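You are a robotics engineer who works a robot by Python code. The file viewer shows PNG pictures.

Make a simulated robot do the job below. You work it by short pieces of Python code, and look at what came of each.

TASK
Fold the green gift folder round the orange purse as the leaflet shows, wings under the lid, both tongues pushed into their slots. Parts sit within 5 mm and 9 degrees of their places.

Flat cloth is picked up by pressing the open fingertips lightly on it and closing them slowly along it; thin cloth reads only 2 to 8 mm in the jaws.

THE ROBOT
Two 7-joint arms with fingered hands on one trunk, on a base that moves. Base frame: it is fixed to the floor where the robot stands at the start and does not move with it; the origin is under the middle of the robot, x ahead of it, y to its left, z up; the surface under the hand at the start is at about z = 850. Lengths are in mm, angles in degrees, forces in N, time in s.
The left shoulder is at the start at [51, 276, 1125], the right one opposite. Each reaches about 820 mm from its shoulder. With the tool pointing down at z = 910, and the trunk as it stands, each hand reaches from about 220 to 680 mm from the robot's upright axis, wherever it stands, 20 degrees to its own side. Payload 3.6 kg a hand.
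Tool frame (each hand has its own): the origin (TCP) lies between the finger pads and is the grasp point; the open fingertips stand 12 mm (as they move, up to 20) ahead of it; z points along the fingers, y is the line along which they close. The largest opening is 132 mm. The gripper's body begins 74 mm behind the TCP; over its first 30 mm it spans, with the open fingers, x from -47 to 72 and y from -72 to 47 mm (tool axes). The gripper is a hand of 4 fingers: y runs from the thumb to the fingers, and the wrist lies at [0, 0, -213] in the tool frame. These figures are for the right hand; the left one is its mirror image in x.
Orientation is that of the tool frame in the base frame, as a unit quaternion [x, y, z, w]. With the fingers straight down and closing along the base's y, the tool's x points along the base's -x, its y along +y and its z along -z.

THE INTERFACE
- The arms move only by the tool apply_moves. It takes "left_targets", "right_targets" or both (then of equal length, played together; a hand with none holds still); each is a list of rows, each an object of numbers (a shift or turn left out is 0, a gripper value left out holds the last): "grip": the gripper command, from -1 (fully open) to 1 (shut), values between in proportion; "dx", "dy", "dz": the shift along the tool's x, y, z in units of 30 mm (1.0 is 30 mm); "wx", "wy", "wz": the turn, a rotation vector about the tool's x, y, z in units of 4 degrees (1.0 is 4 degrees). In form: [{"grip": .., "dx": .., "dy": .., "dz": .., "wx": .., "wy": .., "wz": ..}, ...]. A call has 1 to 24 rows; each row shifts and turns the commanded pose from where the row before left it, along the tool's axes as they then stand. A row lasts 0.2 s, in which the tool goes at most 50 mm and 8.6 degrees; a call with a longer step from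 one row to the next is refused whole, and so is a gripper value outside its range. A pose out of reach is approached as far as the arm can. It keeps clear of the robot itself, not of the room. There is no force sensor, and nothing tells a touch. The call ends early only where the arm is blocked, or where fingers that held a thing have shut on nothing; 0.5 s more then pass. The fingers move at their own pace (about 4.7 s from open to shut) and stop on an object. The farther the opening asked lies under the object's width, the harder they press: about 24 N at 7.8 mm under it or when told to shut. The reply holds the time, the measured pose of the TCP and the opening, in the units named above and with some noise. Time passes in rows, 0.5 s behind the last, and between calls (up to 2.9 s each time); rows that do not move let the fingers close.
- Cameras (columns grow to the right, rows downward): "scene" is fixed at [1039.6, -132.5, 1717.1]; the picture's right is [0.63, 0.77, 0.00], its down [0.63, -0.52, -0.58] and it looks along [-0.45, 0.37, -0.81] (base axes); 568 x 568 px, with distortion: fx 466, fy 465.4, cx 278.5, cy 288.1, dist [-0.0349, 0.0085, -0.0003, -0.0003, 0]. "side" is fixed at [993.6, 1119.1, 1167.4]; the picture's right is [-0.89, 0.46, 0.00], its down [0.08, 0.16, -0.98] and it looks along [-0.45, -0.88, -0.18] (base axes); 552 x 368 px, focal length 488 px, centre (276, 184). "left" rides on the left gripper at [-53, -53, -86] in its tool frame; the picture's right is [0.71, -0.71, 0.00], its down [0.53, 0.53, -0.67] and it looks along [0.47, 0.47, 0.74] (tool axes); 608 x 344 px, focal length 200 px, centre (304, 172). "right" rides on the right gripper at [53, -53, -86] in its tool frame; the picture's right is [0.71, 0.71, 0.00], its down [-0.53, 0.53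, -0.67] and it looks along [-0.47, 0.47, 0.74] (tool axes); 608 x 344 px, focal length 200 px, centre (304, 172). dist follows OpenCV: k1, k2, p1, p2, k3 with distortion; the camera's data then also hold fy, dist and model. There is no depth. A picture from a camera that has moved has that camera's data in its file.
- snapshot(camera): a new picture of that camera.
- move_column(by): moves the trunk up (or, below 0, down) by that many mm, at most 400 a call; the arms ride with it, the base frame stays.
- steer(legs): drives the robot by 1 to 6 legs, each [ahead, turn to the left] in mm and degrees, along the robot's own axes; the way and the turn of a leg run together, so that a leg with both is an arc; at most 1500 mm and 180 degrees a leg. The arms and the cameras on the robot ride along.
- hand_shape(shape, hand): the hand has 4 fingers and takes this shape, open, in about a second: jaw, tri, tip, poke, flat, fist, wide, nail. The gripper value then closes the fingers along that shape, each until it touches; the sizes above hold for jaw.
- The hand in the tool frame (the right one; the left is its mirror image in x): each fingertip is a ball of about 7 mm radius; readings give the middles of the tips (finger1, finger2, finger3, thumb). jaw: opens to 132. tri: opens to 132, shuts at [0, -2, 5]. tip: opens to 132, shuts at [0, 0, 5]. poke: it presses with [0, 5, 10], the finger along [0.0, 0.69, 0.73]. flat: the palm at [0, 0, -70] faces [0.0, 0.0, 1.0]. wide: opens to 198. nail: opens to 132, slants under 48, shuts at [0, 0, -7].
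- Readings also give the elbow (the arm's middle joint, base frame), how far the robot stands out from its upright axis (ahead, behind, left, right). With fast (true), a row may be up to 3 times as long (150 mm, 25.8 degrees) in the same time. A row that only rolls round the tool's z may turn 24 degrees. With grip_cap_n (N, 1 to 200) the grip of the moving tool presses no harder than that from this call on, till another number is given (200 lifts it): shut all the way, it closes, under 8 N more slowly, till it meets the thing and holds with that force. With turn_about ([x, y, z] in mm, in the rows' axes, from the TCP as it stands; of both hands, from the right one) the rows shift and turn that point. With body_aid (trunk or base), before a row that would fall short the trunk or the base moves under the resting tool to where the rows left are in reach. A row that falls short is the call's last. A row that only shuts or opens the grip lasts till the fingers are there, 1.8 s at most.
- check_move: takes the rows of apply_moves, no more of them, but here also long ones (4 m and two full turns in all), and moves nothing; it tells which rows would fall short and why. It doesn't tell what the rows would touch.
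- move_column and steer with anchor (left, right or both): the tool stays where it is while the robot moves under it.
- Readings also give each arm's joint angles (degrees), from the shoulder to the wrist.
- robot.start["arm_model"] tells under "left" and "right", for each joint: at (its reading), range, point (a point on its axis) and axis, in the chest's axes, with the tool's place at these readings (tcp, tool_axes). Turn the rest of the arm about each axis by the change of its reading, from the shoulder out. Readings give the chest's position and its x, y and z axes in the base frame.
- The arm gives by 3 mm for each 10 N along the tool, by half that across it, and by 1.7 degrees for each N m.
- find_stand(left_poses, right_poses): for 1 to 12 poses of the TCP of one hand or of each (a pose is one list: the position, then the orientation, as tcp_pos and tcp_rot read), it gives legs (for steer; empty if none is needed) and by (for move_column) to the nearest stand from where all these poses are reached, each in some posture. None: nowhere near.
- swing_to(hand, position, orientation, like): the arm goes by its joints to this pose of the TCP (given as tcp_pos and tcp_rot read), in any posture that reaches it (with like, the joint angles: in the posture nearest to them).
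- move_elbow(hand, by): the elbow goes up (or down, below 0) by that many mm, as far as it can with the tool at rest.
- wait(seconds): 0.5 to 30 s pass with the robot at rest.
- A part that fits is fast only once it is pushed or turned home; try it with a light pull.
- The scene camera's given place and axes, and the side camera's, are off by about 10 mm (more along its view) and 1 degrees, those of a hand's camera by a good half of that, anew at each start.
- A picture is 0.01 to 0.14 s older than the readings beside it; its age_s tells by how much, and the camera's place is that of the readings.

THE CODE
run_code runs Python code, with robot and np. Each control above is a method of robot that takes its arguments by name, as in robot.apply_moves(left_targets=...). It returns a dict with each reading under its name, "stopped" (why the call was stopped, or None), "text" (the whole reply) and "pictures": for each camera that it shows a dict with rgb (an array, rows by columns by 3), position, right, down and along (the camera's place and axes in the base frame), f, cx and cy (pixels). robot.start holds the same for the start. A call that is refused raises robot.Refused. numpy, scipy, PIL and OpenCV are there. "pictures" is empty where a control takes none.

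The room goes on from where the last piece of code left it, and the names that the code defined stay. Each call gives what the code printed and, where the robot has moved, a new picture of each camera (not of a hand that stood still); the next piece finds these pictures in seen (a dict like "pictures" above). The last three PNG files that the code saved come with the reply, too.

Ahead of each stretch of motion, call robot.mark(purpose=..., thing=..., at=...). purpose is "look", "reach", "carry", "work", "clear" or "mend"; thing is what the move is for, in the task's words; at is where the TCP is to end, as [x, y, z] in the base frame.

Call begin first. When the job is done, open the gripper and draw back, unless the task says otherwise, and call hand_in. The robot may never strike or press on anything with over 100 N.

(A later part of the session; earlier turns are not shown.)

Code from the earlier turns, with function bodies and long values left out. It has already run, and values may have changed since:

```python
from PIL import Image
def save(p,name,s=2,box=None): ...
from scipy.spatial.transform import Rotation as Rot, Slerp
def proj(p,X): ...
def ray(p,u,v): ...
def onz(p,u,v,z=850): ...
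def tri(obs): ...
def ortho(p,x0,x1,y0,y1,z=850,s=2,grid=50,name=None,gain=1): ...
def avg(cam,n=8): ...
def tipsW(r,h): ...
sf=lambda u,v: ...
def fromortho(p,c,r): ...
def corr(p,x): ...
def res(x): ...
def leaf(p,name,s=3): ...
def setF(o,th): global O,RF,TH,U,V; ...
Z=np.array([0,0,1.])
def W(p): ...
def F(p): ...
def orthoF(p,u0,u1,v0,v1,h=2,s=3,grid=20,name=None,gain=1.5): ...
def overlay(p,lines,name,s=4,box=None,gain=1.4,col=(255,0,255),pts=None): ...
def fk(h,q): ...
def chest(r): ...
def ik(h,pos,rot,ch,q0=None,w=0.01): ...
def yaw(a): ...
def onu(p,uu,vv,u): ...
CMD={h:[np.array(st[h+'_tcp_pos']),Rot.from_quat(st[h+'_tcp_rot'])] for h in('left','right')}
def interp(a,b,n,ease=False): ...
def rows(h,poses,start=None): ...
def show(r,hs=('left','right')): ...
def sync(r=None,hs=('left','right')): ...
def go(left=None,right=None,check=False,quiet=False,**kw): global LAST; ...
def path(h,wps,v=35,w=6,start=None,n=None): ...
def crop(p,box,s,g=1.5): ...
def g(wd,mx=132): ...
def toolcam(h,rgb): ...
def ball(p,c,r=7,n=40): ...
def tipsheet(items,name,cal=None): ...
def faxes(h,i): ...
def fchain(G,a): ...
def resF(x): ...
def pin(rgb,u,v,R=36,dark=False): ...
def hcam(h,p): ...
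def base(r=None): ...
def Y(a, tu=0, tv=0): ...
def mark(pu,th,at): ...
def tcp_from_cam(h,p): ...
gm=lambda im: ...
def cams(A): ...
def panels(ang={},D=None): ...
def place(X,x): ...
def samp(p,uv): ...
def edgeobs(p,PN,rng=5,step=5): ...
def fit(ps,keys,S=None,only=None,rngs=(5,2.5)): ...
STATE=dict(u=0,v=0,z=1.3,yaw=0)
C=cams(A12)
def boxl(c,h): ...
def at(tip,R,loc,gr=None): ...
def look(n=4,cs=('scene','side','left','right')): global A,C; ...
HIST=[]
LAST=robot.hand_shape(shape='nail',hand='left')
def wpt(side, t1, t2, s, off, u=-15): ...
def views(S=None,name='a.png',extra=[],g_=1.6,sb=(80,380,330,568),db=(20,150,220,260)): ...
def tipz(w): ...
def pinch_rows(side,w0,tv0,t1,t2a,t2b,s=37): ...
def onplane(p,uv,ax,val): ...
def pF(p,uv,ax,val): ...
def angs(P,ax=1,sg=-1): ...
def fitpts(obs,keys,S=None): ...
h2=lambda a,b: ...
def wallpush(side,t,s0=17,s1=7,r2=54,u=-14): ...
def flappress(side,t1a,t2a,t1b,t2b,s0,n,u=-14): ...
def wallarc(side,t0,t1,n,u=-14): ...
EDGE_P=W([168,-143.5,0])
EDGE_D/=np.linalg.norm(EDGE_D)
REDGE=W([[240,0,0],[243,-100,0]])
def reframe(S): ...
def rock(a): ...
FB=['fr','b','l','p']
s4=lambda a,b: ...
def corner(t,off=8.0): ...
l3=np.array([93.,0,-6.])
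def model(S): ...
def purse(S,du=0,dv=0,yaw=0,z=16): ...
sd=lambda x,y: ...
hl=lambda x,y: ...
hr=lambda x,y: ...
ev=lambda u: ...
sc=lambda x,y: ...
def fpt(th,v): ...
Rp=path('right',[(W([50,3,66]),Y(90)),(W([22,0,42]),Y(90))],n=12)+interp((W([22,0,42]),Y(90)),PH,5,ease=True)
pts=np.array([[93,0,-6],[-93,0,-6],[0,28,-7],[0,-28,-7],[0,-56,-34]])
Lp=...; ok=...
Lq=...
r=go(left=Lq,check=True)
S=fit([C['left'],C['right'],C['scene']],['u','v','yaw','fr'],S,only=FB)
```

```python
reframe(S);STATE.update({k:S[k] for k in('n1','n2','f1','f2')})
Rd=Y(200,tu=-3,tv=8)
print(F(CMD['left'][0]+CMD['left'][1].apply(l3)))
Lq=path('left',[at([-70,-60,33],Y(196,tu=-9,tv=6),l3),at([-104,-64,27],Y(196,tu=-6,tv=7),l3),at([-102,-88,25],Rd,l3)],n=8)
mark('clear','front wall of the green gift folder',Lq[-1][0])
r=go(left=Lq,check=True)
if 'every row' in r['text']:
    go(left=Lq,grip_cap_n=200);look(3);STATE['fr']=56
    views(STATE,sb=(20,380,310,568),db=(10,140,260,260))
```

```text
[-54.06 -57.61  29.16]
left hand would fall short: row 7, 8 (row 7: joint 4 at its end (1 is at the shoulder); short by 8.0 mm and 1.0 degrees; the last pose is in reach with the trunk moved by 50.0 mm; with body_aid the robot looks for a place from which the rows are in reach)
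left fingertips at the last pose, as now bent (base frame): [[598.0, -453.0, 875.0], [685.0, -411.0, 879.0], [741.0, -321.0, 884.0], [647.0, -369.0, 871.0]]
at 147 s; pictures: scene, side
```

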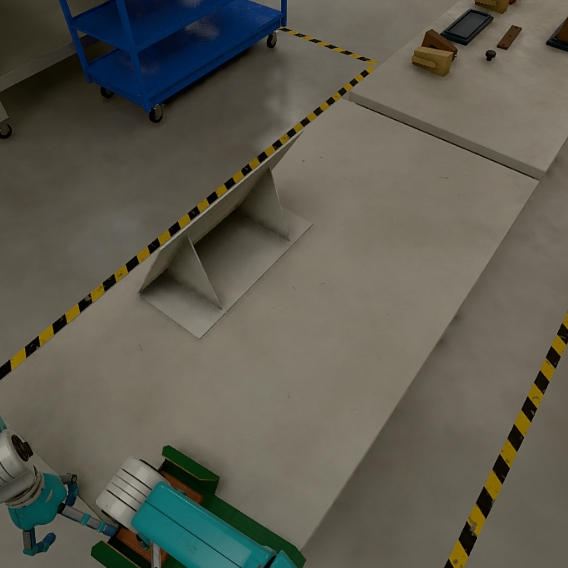

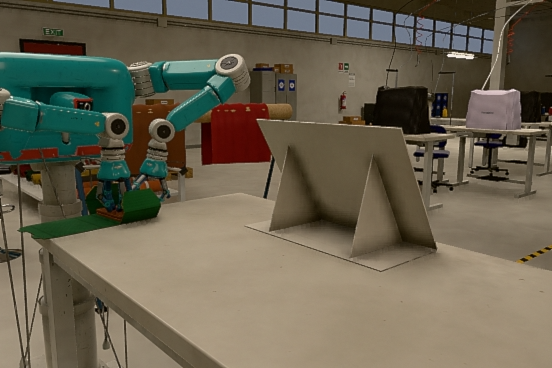

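```python
Rd=Y(184,tu=-3,tv=5)
Lq=path('left',[at([-72,-60,32],Y(193,tu=-9,tv=6),l3),at([-104,-66,24],Y(186,tu=-4,tv=5),l3),at([-100,-86,20],Rd,l3)],n=8)
mark('clear','front wall of the green gift folder',Lq[-1][0])
r=go(left=Lq,check=True)
if 'every row' in r['text']:
    go(left=Lq,grip_cap_n=200);look(3);STATE['fr']=56
    views(STATE,sb=(20,380,310,568),db=(10,140,260,260))
```

```text
every row is in reach
left fingertips at the last pose, as now bent (base frame): [[570.0, -408.0, 862.0], [665.0, -392.0, 868.0], [744.0, -321.0, 879.0], [640.0, -341.0, 863.0]]
t 149.8 stopped None
left F [-192.14  -94.55    7.5 ] err [ 0.21 -1.35 -2.25] [0.13 0.2  0.23] w 42.2 q [89.7, 58.8, -126.6, 143.6, -124.9, 48.5, 121.8] 
   tips [[-93.4, 0.2, -7.2], [0.2, 28.4, -6.5], [94.8, 0.1, -8.0], [-0.1, -28.7, -6.9]]
at 150 s; pictures: scene, left, side, a.png, b.png
```

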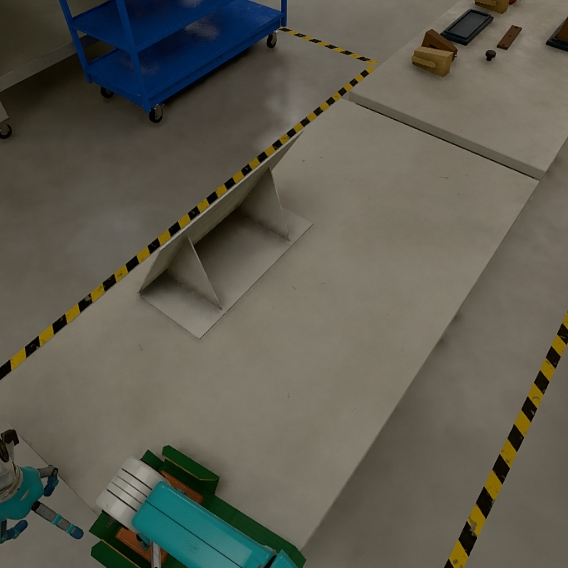

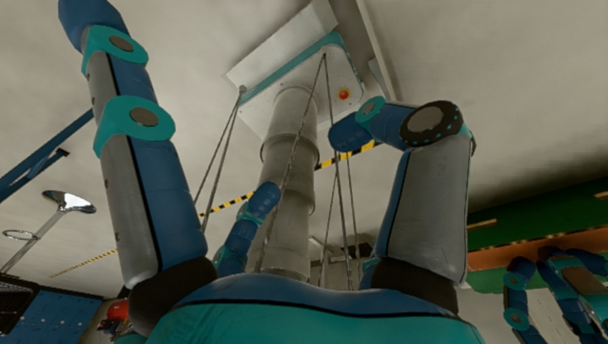

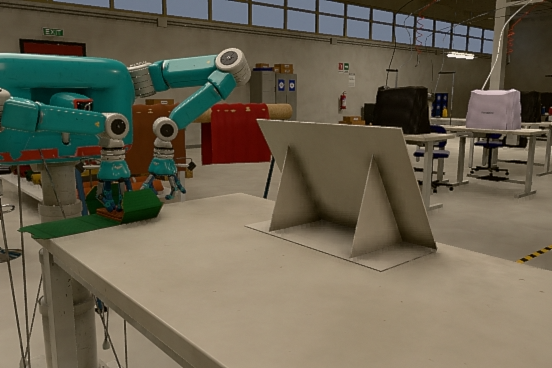

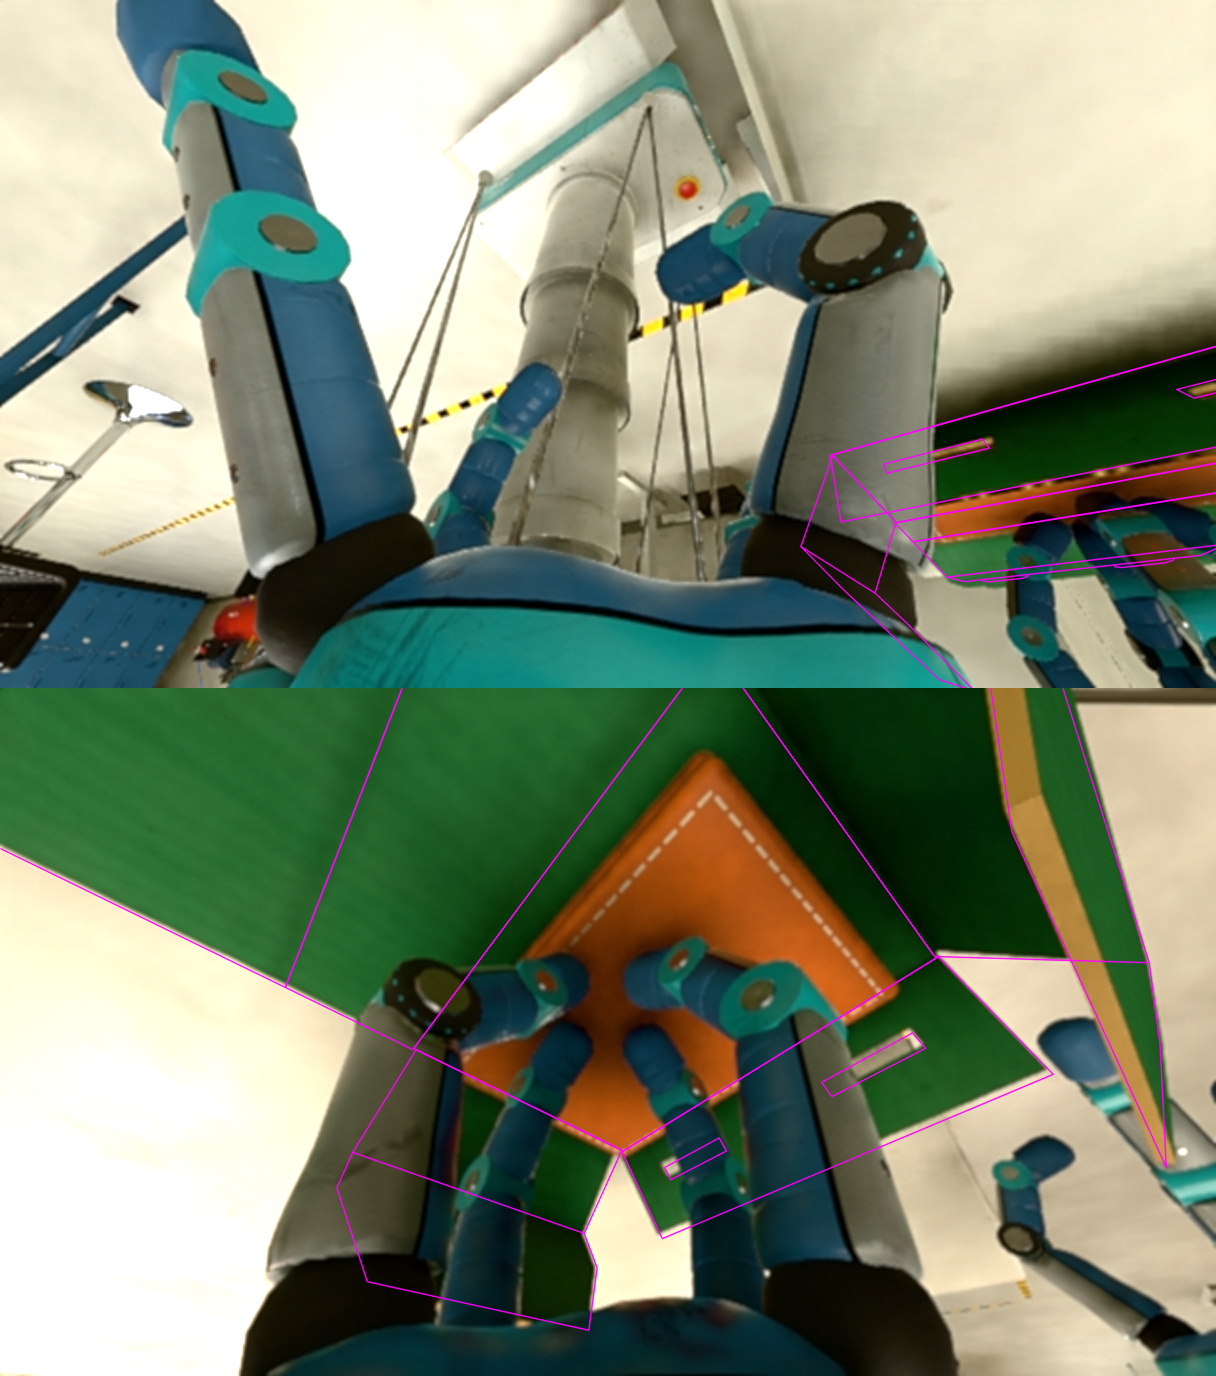

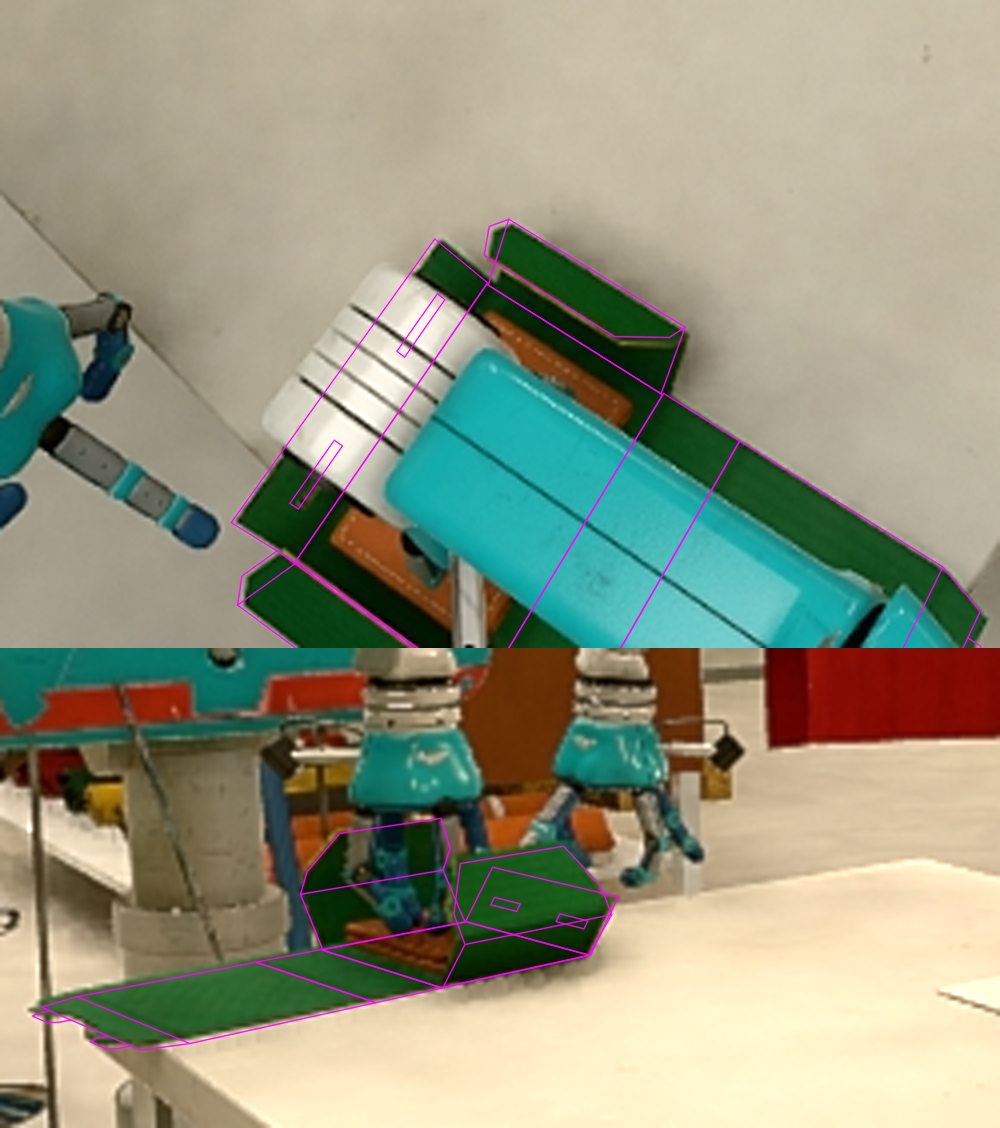

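```python
look(4)
for i in range(-9,0):
    A_,L_=HIST[i];print(i,L_['t'],list(A_.keys()))
ims=[]
for i in(-4,-3,-2,-1):
    Cc=cams(HIST[i][0]);ims.append(crop(Cc['right'],(430,0,608,280),2))
ims2=[]
for i in(-8,-6,-5,-4,-3,-1):
    Cc=cams(HIST[i][0]);ims2.append(crop(Cc['scene'],(60,420,240,568),2.6))
Image.fromarray(np.hstack(ims)).save('a.png');Image.fromarray(np.vstack([np.hstack(ims2[:3]),np.hstack(ims2[3:])])).save('b.png')
S=fit([C['left'],C['right']],['u','v','yaw','fr'],STATE,only=FB)
S=fit([C['right']],['n1','n2'],S,only=['n1','n2'])
print(robot.snapshot(camera='side').keys())
```

```text
-9 130.1 ['scene', 'side', 'left', 'right']
-8 130.1 ['scene', 'side', 'left', 'right']
-7 132.4 ['scene', 'side', 'left', 'right']
-6 135.7 ['scene', 'side', 'left', 'right']
-5 139.9 ['scene', 'side', 'left', 'right']
-4 145.3 ['scene', 'side', 'left', 'right']
-3 147.0 ['scene', 'side', 'left', 'right']
-2 149.8 ['scene', 'side', 'left', 'right']
-1 149.8 ['scene', 'side', 'left', 'right']
{'u': 3.62, 'v': -0.31, 'yaw': -0.34, 'fr': 52.48} [18, 43] med 0.29
{'n1': 53.63, 'n2': 68.55} [24] med 0.38
dict_keys(['stopped', 'text', 'taken', 'pictures'])
at 150 s; pictures: a.png, b.png
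```

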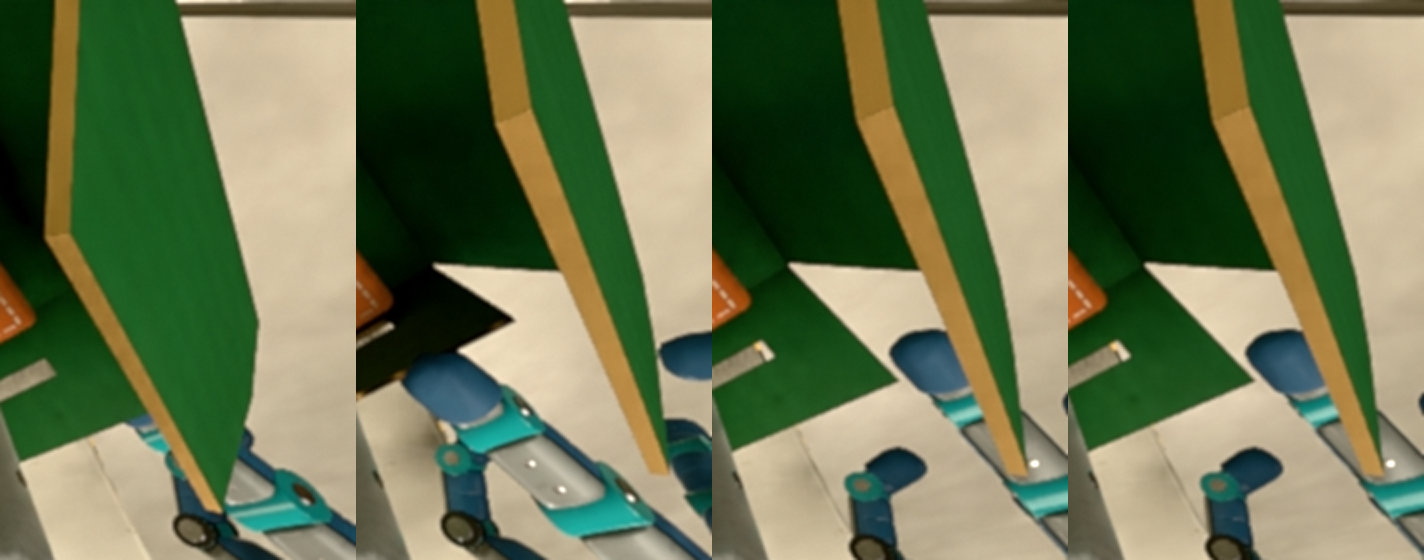

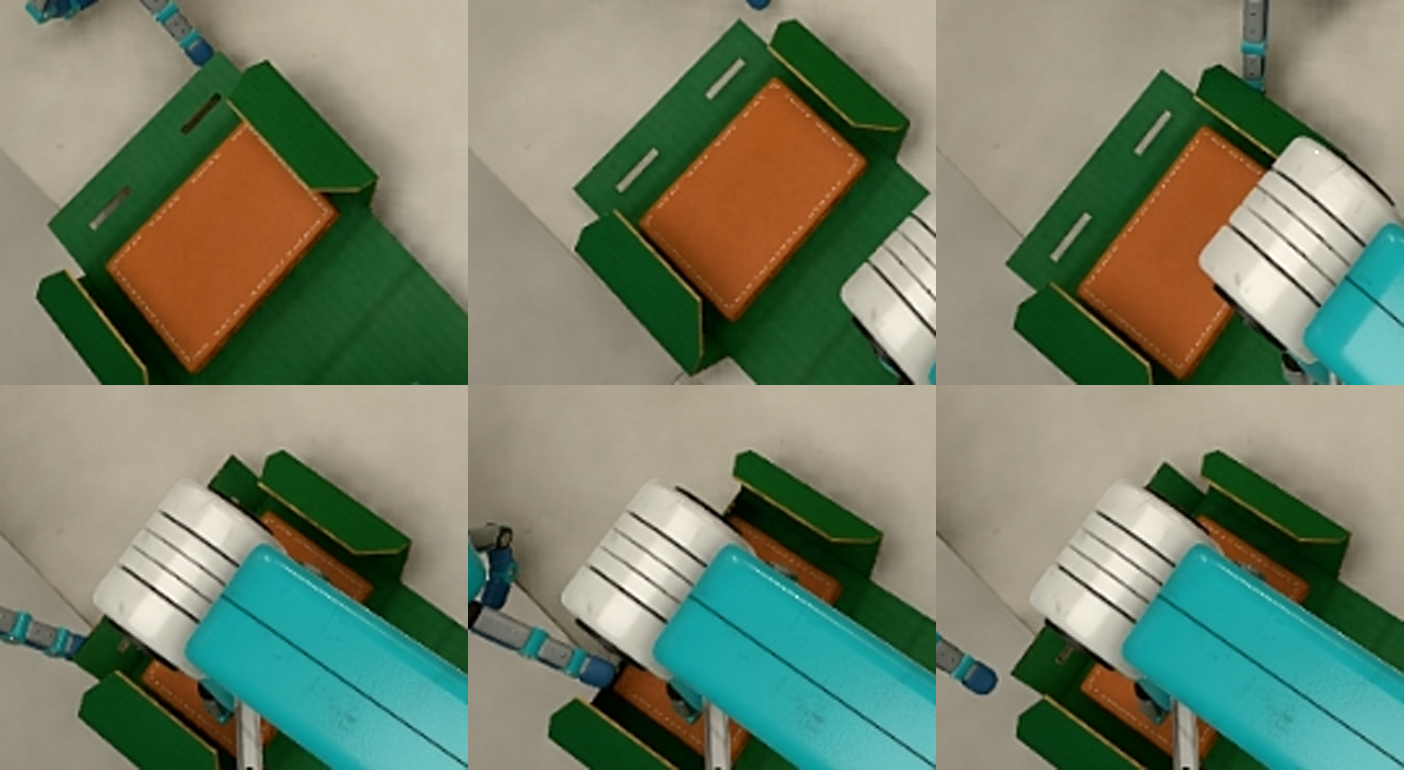

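```python
re=F(np.array(REDGE));e0=F(EDGE_P);ed=RF.inv().apply(EDGE_D);ed=ed*np.sign(ed[0]);en=np.array([-ed[1],ed[0],0])
print('table yaw',np.degrees(np.arctan2(ed[1],ed[0])),'dist to near edge',-e0@en,'to right edge',re@ed)
TY=np.degrees(np.arctan2(ed[1],ed[0]));TC=(e0@en+100)*en+(np.mean(re@ed)-231)*ed;print('target centre',TC)
T=lambda p:TC+p[0]*ed+p[1]*en+p[2]*Z
qT=Rot.from_euler('z',TY,degrees=True)
def pair(w,z=5.): r=7+w/2;return np.array([r/2,-r/2,z])
Rr=qT*Y(-45,tu=45)
Rp=path('right',[(W([24,0,48]),Y(90)),(W([130,0,75]),Y(70,tu=5)),at(T([275,0,25]),Rr,pair(100))],w=7,v=30)
Rp=[(p[0],p[1],g(min(100,18+max(0,i-3)*5.5))) for i,p in enumerate(Rp)]
Lp=[tuple(CMD['left'])]*8+path('left',[(W([-185,-50,55]),Y(181)),(W([-150,-20,100]),Y(180)),(W([0,0,108]),Y(180))],n=len(Rp)-8)
print(len(Rp))
for p in Lp[8:]: print(F(p[0]+p[1].apply(pts))[[0,2,3]].round(0).tolist())
r=go(left=Lp,right=Rp,check=True)
r=robot.check_move(left_targets=rows('left',Lp[8::2]+[(W([0,0,30]),Y(180)),(W(T([0,0,100])),qT*Y(180)),(W(T([150,0,100])),qT*Y(180)),(W(T([160,0,11])),qT*Y(180))]));print(r['text'])
print([(j['range']) for j in robot.start['arm_model']['left']['joints']] if 'joints' in robot.start['arm_model']['left'] else robot.start['arm_model']['left'])
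```

```text
table yaw -8.62666558038888 dist to near edge 63.416473207095464 to right edge [217.49 217.49]
target centre [-7.87 38.2   0.  ]
23
[[-100.0, -77.0, 28.0], [-192.0, -111.0, 28.0], [-195.0, -55.0, 24.0]]
[[-99.0, -68.0, 38.0], [-191.0, -100.0, 38.0], [-193.0, -44.0, 35.0]]
[[-96.0, -58.0, 50.0], [-188.0, -89.0, 50.0], [-190.0, -33.0, 49.0]]
[[-92.0, -48.0, 62.0], [-184.0, -77.0, 63.0], [-185.0, -21.0, 63.0]]
[[-83.0, -37.0, 79.0], [-176.0, -66.0, 80.0], [-177.0, -10.0, 80.0]]
[[-71.0, -28.0, 97.0], [-164.0, -56.0, 98.0], [-164.0, -0.0, 98.0]]
[[-56.0, -20.0, 106.0], [-149.0, -48.0, 107.0], [-149.0, 8.0, 107.0]]
[[-41.0, -12.0, 108.0], [-134.0, -40.0, 109.0], [-134.0, 16.0, 109.0]]
[[-23.0, -7.0, 110.0], [-116.0, -35.0, 111.0], [-116.0, 21.0, 111.0]]
[[-4.0, -3.0, 112.0], [-97.0, -31.0, 113.0], [-97.0, 25.0, 113.0]]
[[17.0, 0.0, 113.0], [-76.0, -28.0, 114.0], [-76.0, 28.0, 114.0]]
[[38.0, 1.0, 113.0], [-55.0, -27.0, 114.0], [-55.0, 29.0, 114.0]]
[[58.0, 2.0, 114.0], [-35.0, -26.0, 115.0], [-35.0, 30.0, 115.0]]
[[77.0, 1.0, 114.0], [-16.0, -27.0, 115.0], [-16.0, 29.0, 115.0]]
[[93.0, -0.0, 114.0], [0.0, -28.0, 115.0], [-0.0, 28.0, 115.0]]
every row is in reach
left fingertips at the last pose, as now bent (base frame): [[710.0, -243.0, 964.0], [807.0, -234.0, 964.0], [884.0, -172.0, 965.0], [785.0, -181.0, 964.0]]
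right fingertips at the last pose, as now bent (base frame): [[1058.0, -94.0, 855.0], [1074.0, -89.0, 838.0], [1078.0, -112.0, 839.0], [1063.0, -116.0, 855.0]]
left hand would fall short: row 7, 8, 9, 10, 11, 12 (row 7: the arm would meet the other arm; short by 20.0 mm and 0.0 degrees; the last pose is in reach with the trunk moved by -300.0 mm; with body_aid the robot looks for a place from which the rows are in reach)
left fingertips at the last pose, as now bent (base frame): [[839.0, -159.0, 867.0], [936.0, -165.0, 867.0], [1022.0, -115.0, 868.0], [923.0, -109.0, 867.0]]
{'at': [97.19, 55.36, -51.46, 94.75, -72.2, 115.21, -23.16], 'range': [[-66.0, 170.0], [-23.0, 147.0], [-147.0, 147.0], [2.0, 144.0], [-164.0, 164.0], [-115.0, 115.0], [-172.0, 172.0]], 'point': [[18.9, 214.6, 1.5], [38.8, 275.9, 23.1], [111.8, 328.5, 49.1], [293.8, 428.1, 123.3], [348.3, 365.8, 173.2], [414.0, 202.9, 259.9], [416.6, 202.9, 204.9]], 'axis': [[0.0003, -0.9553, -0.2955], [-0.1261, -0.2932, 0.9477], [-0.7797, -0.5613, -0.2774], [0.4807, -0.2528, -0.8396], [-0.3353, 0.8318, -0.4424], [0.9184, 0.3932, 0.0433], [-0.0472, 0.0002, 0.9989]], 'slides': [False, False, False, False, False, False, False], 'tcp': [424.0, 202.9, 47.2], 'tool_axes': [[-0.9989, 0.0001, -0.0472], [0.0001, 1.0, -0.0002], [0.0472, -0.0002, -0.9989]]}
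at 150 s; pictures: scene, side
```

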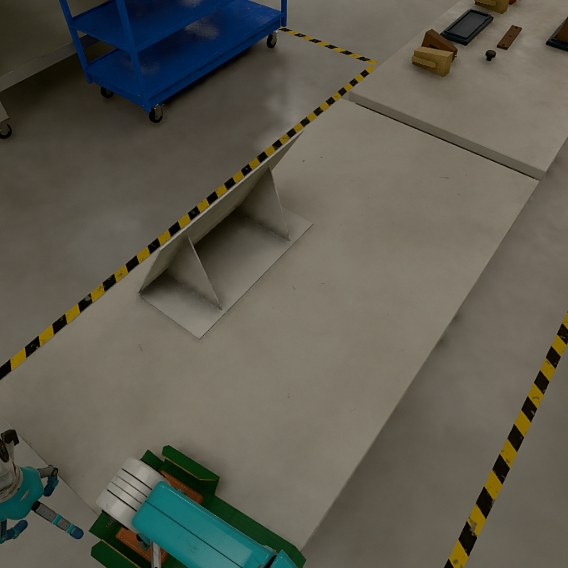

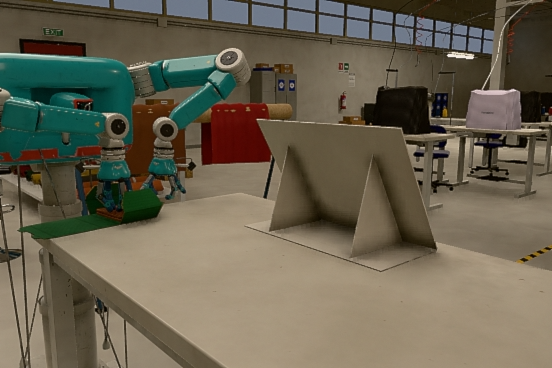

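```python
Pe=at(T([280,0,25]),Rr,pair(100))
Rm=Slerp([0,1],Rot.concatenate([Y(70,tu=5),Rr]))(.65)
Rp=path('right',[(W([24,0,48]),Y(90)),(W([130,0,70]),Y(70,tu=5)),(W([258,-2,55]),Rm),Pe],n=23)
Rp=[(p[0],p[1],g(min(100,18+max(0,i-3)*5.5))) for i,p in enumerate(Rp)]
for i,p in enumerate(Rp):
    r_=7+min(100,18+max(0,i-3)*5.5)/2;t_=F(p[0]+p[1].apply([[r_,0,5],[0,r_,5],[-r_,0,5],[0,-r_,5]]));
    if i>12: print(t_[t_[:,2].argmin()].round(0),end=' ')
mark('mend','wings of the green gift folder',Lp[-1][0])
r=go(left=Lp,right=Rp,check=True)
if 'every row' in r['text']:
    go(left=Lp,right=Rp)
    if not LAST['stopped']:
        LAST=robot.hand_shape(shape='wide',hand='left');show(LAST,['left'])
    look(4);STATE.update(n1=52,n2=69,f1=48,f2=71,fr=55)
    S=fit([C['left'],C['right']],['u','v','yaw','fr'],STATE,only=FB)
    views(S,extra=[purse(S)],sb=(20,380,310,568),db=(0,140,250,260))
```

```text
[280.  -0.  33.] [290.  -7.  28.] [299. -14.  23.] [306. -21.  16.] [312. -29.   7.] [317. -36.  -3.] [318. -41. -11.] [319. -45. -19.] [319. -49. -26.] [331.  27. -32.] every row is in reach
left fingertips at the last pose, as now bent (base frame): [[710.0, -243.0, 964.0], [807.0, -234.0, 964.0], [884.0, -172.0, 965.0], [785.0, -181.0, 964.0]]
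right fingertips at the last pose, as now bent (base frame): [[1062.0, -92.0, 855.0], [1078.0, -88.0, 839.0], [1083.0, -110.0, 840.0], [1068.0, -114.0, 855.0]]
t 154.9 stopped None
left F [ -0.05  -1.62 106.5 ] err [-0.05 -1.62 -1.5 ] [-0.2   0.16  0.09] w 42.2 q [110.4, 32.0, -108.0, 115.7, -79.7, 53.8, 105.2] 
   tips [[-93.4, 0.2, -7.2], [0.2, 28.4, -6.5], [94.8, 0.1, -8.0], [-0.1, -28.7, -6.9]]
right F [301.46  -8.52  -0.1 ] err [ 0.83  0.09 -0.14] [ 0.15  0.07 -0.09] w 99.4 q [35.1, 70.4, -61.7, 105.9, 114.7, -43.3, 61.4] 
   tips [[55.8, 0.6, 5.1], [-0.1, 56.3, 5.4], [-56.4, -0.2, 4.6], [-0.1, -56.2, 5.1]]
t 155.8 stopped None
left F [  0.1   -1.79 106.2 ] err [ 0.1  -1.79 -1.8 ] [-0.2   0.16 -0.02] w 188.9 q [110.4, 32.0, -108.0, 115.7, -79.8, 53.7, 105.3] 
   tips [[-102.5, 1.0, -16.2], [-0.8, 100.5, -13.1], [102.7, 0.1, -16.5], [0.2, -98.6, -12.9]]
{'u': 2.51, 'v': 1.75, 'yaw': -0.53, 'fr': 51.99} [82, 6] med 0.17
at 156 s; pictures: scene, right, left, side, a.png, b.png
```

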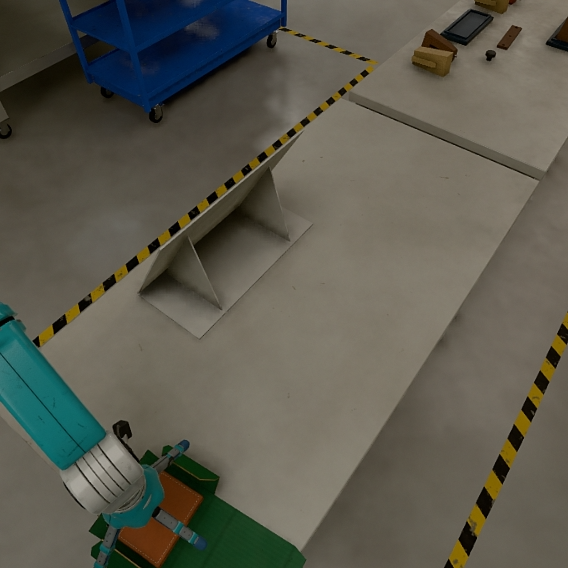

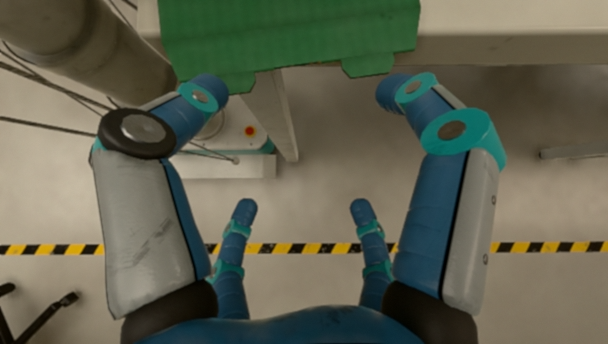

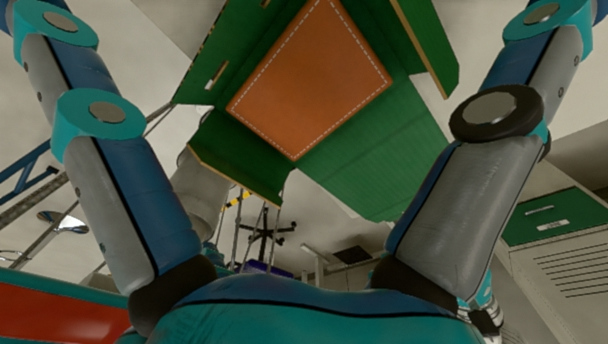

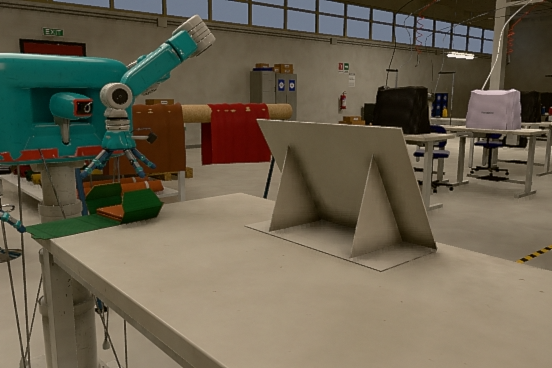

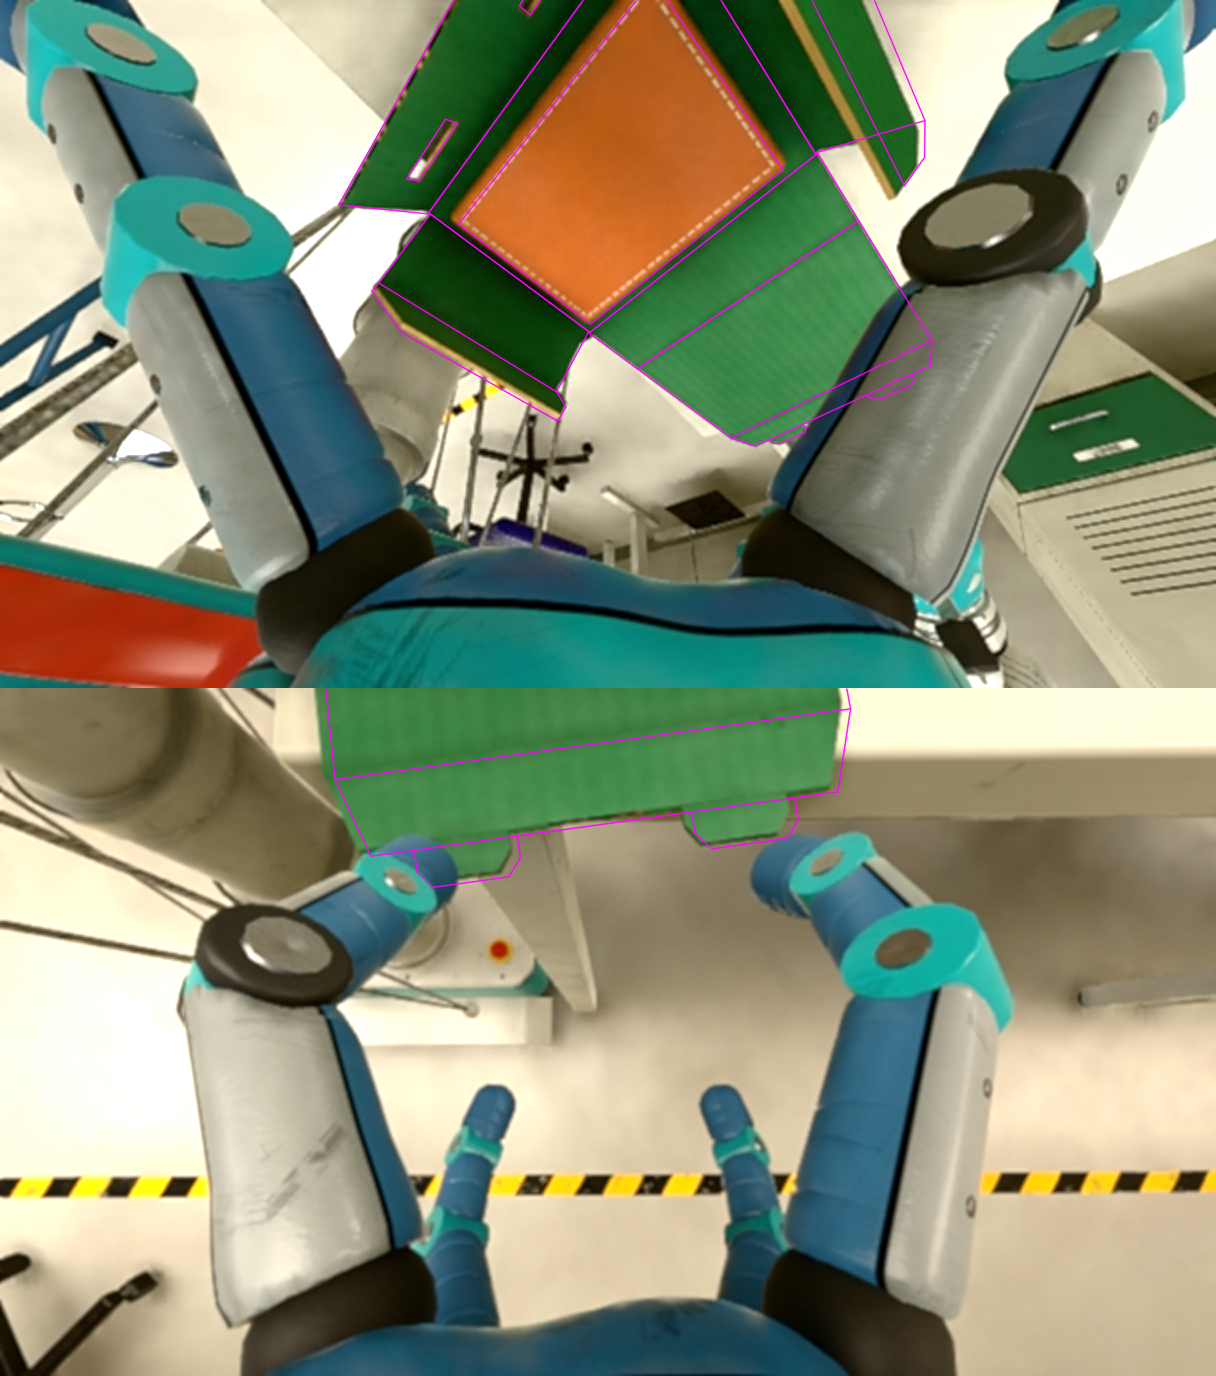

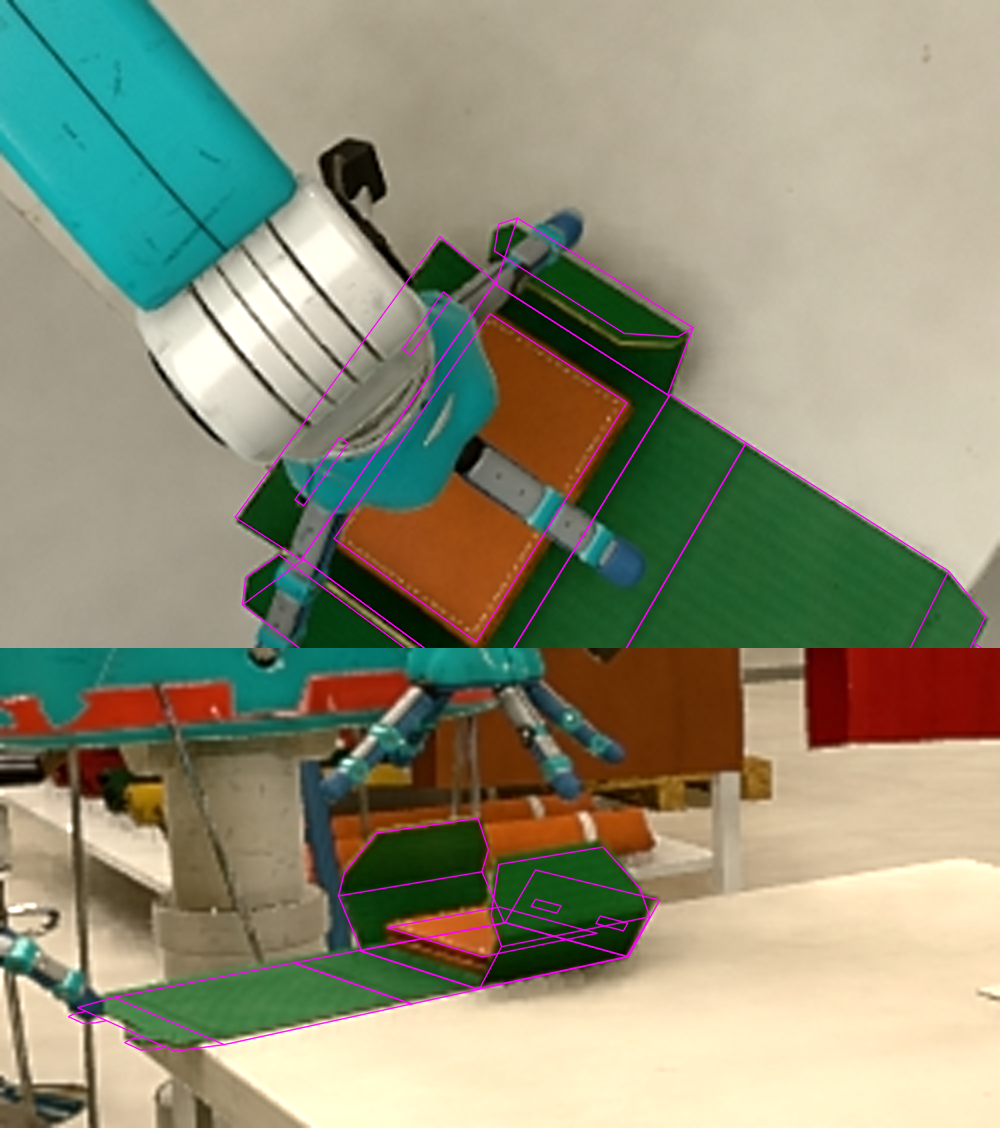

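```python
S=fitpts([('left','n1',1,hl(378,284)),('left','n2',2,hl(403,330)),('left','n2',3,hl(561,417)),('left','f2',3,hl(892,197)),('left','f1',2,hl(916,123)),('scene','f2',3,sc(621,343)),('scene','f1',2,sc(689,331))],['n1','n2','f1','f2'],S)
from scipy.optimize import brentq
def finger(r,z,c=.7):
    def tip(b): return np.array([28*np.sin(-b)+18.5*np.sin(-b*(1+c)),41+28*np.cos(b)+18.5*np.cos(b*(1+c))])
    d=np.hypot(r-36.4,z+73);b=0 if d>=87.49 else brentq(lambda b:np.linalg.norm(tip(b))-d,0,1.9)
    a=np.arctan2(r-36.4,z+73)-np.arctan2(*tip(b));P=[np.array([36.4,-73.])]
    for L,t in((41,a),(28,a-b),(18.5,a-b*(1+c))): P.append(P[-1]+L*np.array([np.sin(t),np.cos(t)]))
    return np.array(P)
def skel(tips,c=.7):
    o=[]
    for t in np.array(tips,float):
        r=np.hypot(*t[:2]);P=finger(r,t[2],c);o.append(np.c_[P[:,:1]*t[:2]/r,P[:,1]])
    return o
def skelW(h,r=None,c=.7):
    r=r or LAST;R=Rot.from_quat(r[h+'_tcp_rot']);return [R.apply(P)+r[h+'_tcp_pos'] for P in skel(r[h+'_fingertips'],c)]
L=skelW('right');print(finger(56,5).round(1),finger(73,5).round(1),finger(35,5).round(1))
im=overlay(C['right'],L,None,2,pts=np.vstack(L))
Cc=cams(HIST[-3][0]);L=skelW('right',HIST[-3][1]);im2=overlay(Cc['right'],L,None,2,pts=np.vstack(L))
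Image.fromarray(np.vstack([im,im2])).save('a.png')
print([pF(C['right'],hr(*q),2,0)@ed for q in[(290,752),(860,752),(1200,755)]])
```

```text
{'n1': 51.8, 'n2': 70.9, 'f1': 51.9, 'f2': 69.4} res [ 0.4 -0.5  0.5 -0.5 -0.7  0.7 -0.2 -0.1  2.7  1.9 -0.6 -0.7  0.3 -0.1]
[[ 36.4 -73. ]
 [ 61.1 -40.3]
 [ 62.6 -12.3]
 [ 56.    5. ]] [[ 36.4 -73. ]
 [ 60.  -39.5]
 [ 69.7 -13.2]
 [ 73.    5. ]] [[ 36.4 -73. ]
 [ 54.1 -36. ]
 [ 47.3  -8.8]
 [ 35.    5. ]]
[np.float64(217.2052221965394), np.float64(217.49903043983196), np.float64(218.58451186427433)]
at 156 s; pictures: a.png
```

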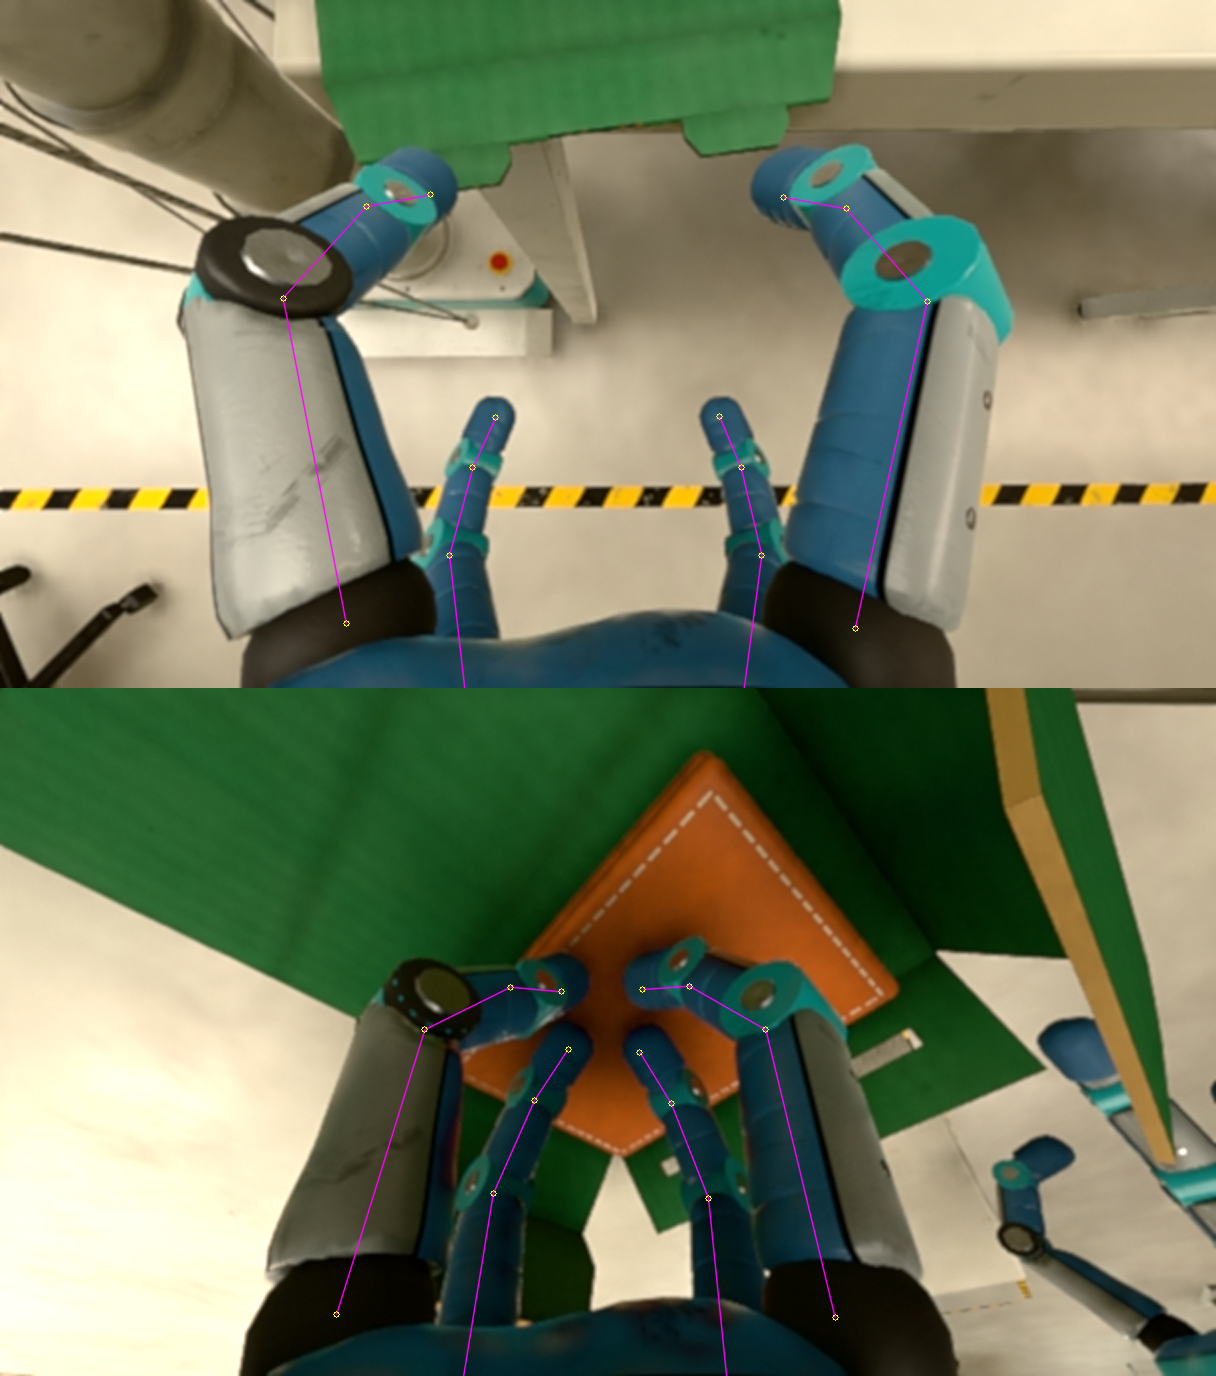

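```python
S=fitpts([('right','l',2,hr(841,707)),('right','p',2,hr(831,790)),('right','l',1,hr(324,776)),('left','fr',1,hl(340,204)),('left','base',0,hl(430,213)),('left','base',2,hl(818,153)),('left','base',1,hl(590,331))],['u','v','yaw'],S)
S=fit([C['left'],C['right']],['u','v','yaw','fr','b'],S,only=FB)
def pushsim(P0,p0,p1,uc=12,c=68,n=60):
    x=np.array(P0,float);d=(np.array(p1)-p0)/n;p=np.array(p0,float)
    for i in range(n):
        a=np.radians(x[2]);cm=x[:2]+uc*np.array([np.cos(a),np.sin(a)]);r=p-cm;J=np.array([-r[1],r[0]])
        Fv=np.linalg.solve(np.eye(2)+np.outer(J,J)/c**2,d);w=J@Fv/c**2;a+=w;cm+=Fv
        x=np.r_[cm-uc*np.array([np.cos(a),np.sin(a)]),np.degrees(a)];p+=d
    return x
for uc,c in[(12,68),(5,60),(20,80),(0,55)]:
    print(uc,c,pushsim([0,0,0],[-31.2,82],[-27.7,48.6],uc,c),[ (up,pushsim([S['u'],S['v'],S['yaw']],[up+S['u'],-84+S['v']],T([up,-84,0])[:2],uc,c).round(1).tolist()) for up in(10,5,0,-10)])
print(TC,TY)
```

```text
{'u': 1.9, 'v': 1.4, 'yaw': -1.0} res [ 1.4  1.4 -0.4  1.3  2.   0.4 -2.  -0.8 -1.7 -1.  -1.8  1.4 -1.1  0.5]
{'u': 2.25, 'v': 1.73, 'yaw': -0.5, 'fr': 52.49, 'b': 0.22} [82, 6] med 0.14
12 68 [ 11.33 -29.98   5.58] [(10, [-4.3, 38.0, -11.5]), (5, [-3.0, 37.6, -12.4]), (0, [-1.8, 37.1, -13.3]), (-10, [0.3, 35.6, -14.9])]
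5 60 [ 10.71 -30.29   5.13] [(10, [-4.7, 38.1, -11.2]), (5, [-3.2, 37.7, -12.3]), (0, [-1.8, 37.1, -13.4]), (-10, [0.8, 35.3, -15.3])]
20 80 [ 11.46 -29.92   5.67] [(10, [-4.9, 38.1, -11.1]), (5, [-3.9, 37.8, -11.8]), (0, [-3.0, 37.3, -12.5]), (-10, [-1.3, 36.1, -13.8])]
0 55 [  9.99 -30.63   4.61] [(10, [-5.5, 38.1, -10.7]), (5, [-3.8, 37.7, -11.9]), (0, [-2.1, 37.2, -13.1]), (-10, [0.8, 35.3, -15.3])]
[-7.87 38.2   0.  ] -8.62666558038888
at 156 s; pictures: none, as the robot has not moved
```

```python
S.update(u=2,v=1.4,yaw=-.9,b=0,fr=53);STATE.update({k:S[k] for k in('n1','n2','f1','f2','fr')})
f2w=np.array([0,106,-20.]);thw=np.array([0,-106,-20.])
Rn=Y(180,tv=-26);Rn2=qT*Rn
Lp=path('left',[at([12,-120,85],Y(180,tv=-14),f2w),at([27,-120,32],Rn,f2w)],n=7)
pe=T([25,-113.6+4,30])
Lp+=interp(Lp[-1],at(pe,Rn2,f2w),9,ease=True)
mark('carry','green gift folder',Lp[-1][0])
r=go(left=Lp,check=True)
if 'every row' in r['text']:
    go(left=Lp);look(3);S={**STATE,'u':TC[0],'v':TC[1],'yaw':TY}
    views(S,extra=[purse(S)],sb=(20,380,310,568),db=(0,140,250,260))
```

```text
every row is in reach
left fingertips at the last pose, as now bent (base frame): [[702.0, -207.0, 923.0], [824.0, -273.0, 877.0], [903.0, -157.0, 922.0], [780.0, -91.0, 968.0]]
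t 159.5 stopped None
left F [18.15 29.16 57.9 ] err [ 2.14  0.22 -0.59] [-0.05  0.04 -0.09] w 196.4 q [114.5, 16.7, -120.4, 120.1, -120.5, 53.9, 138.8] 
   tips [[-104.0, -0.2, -18.7], [-0.9, 103.8, -17.9], [103.8, 0.3, -17.6], [0.5, -103.0, -16.7]]
at 160 s; pictures: scene, left, side, a.png, b.png
```

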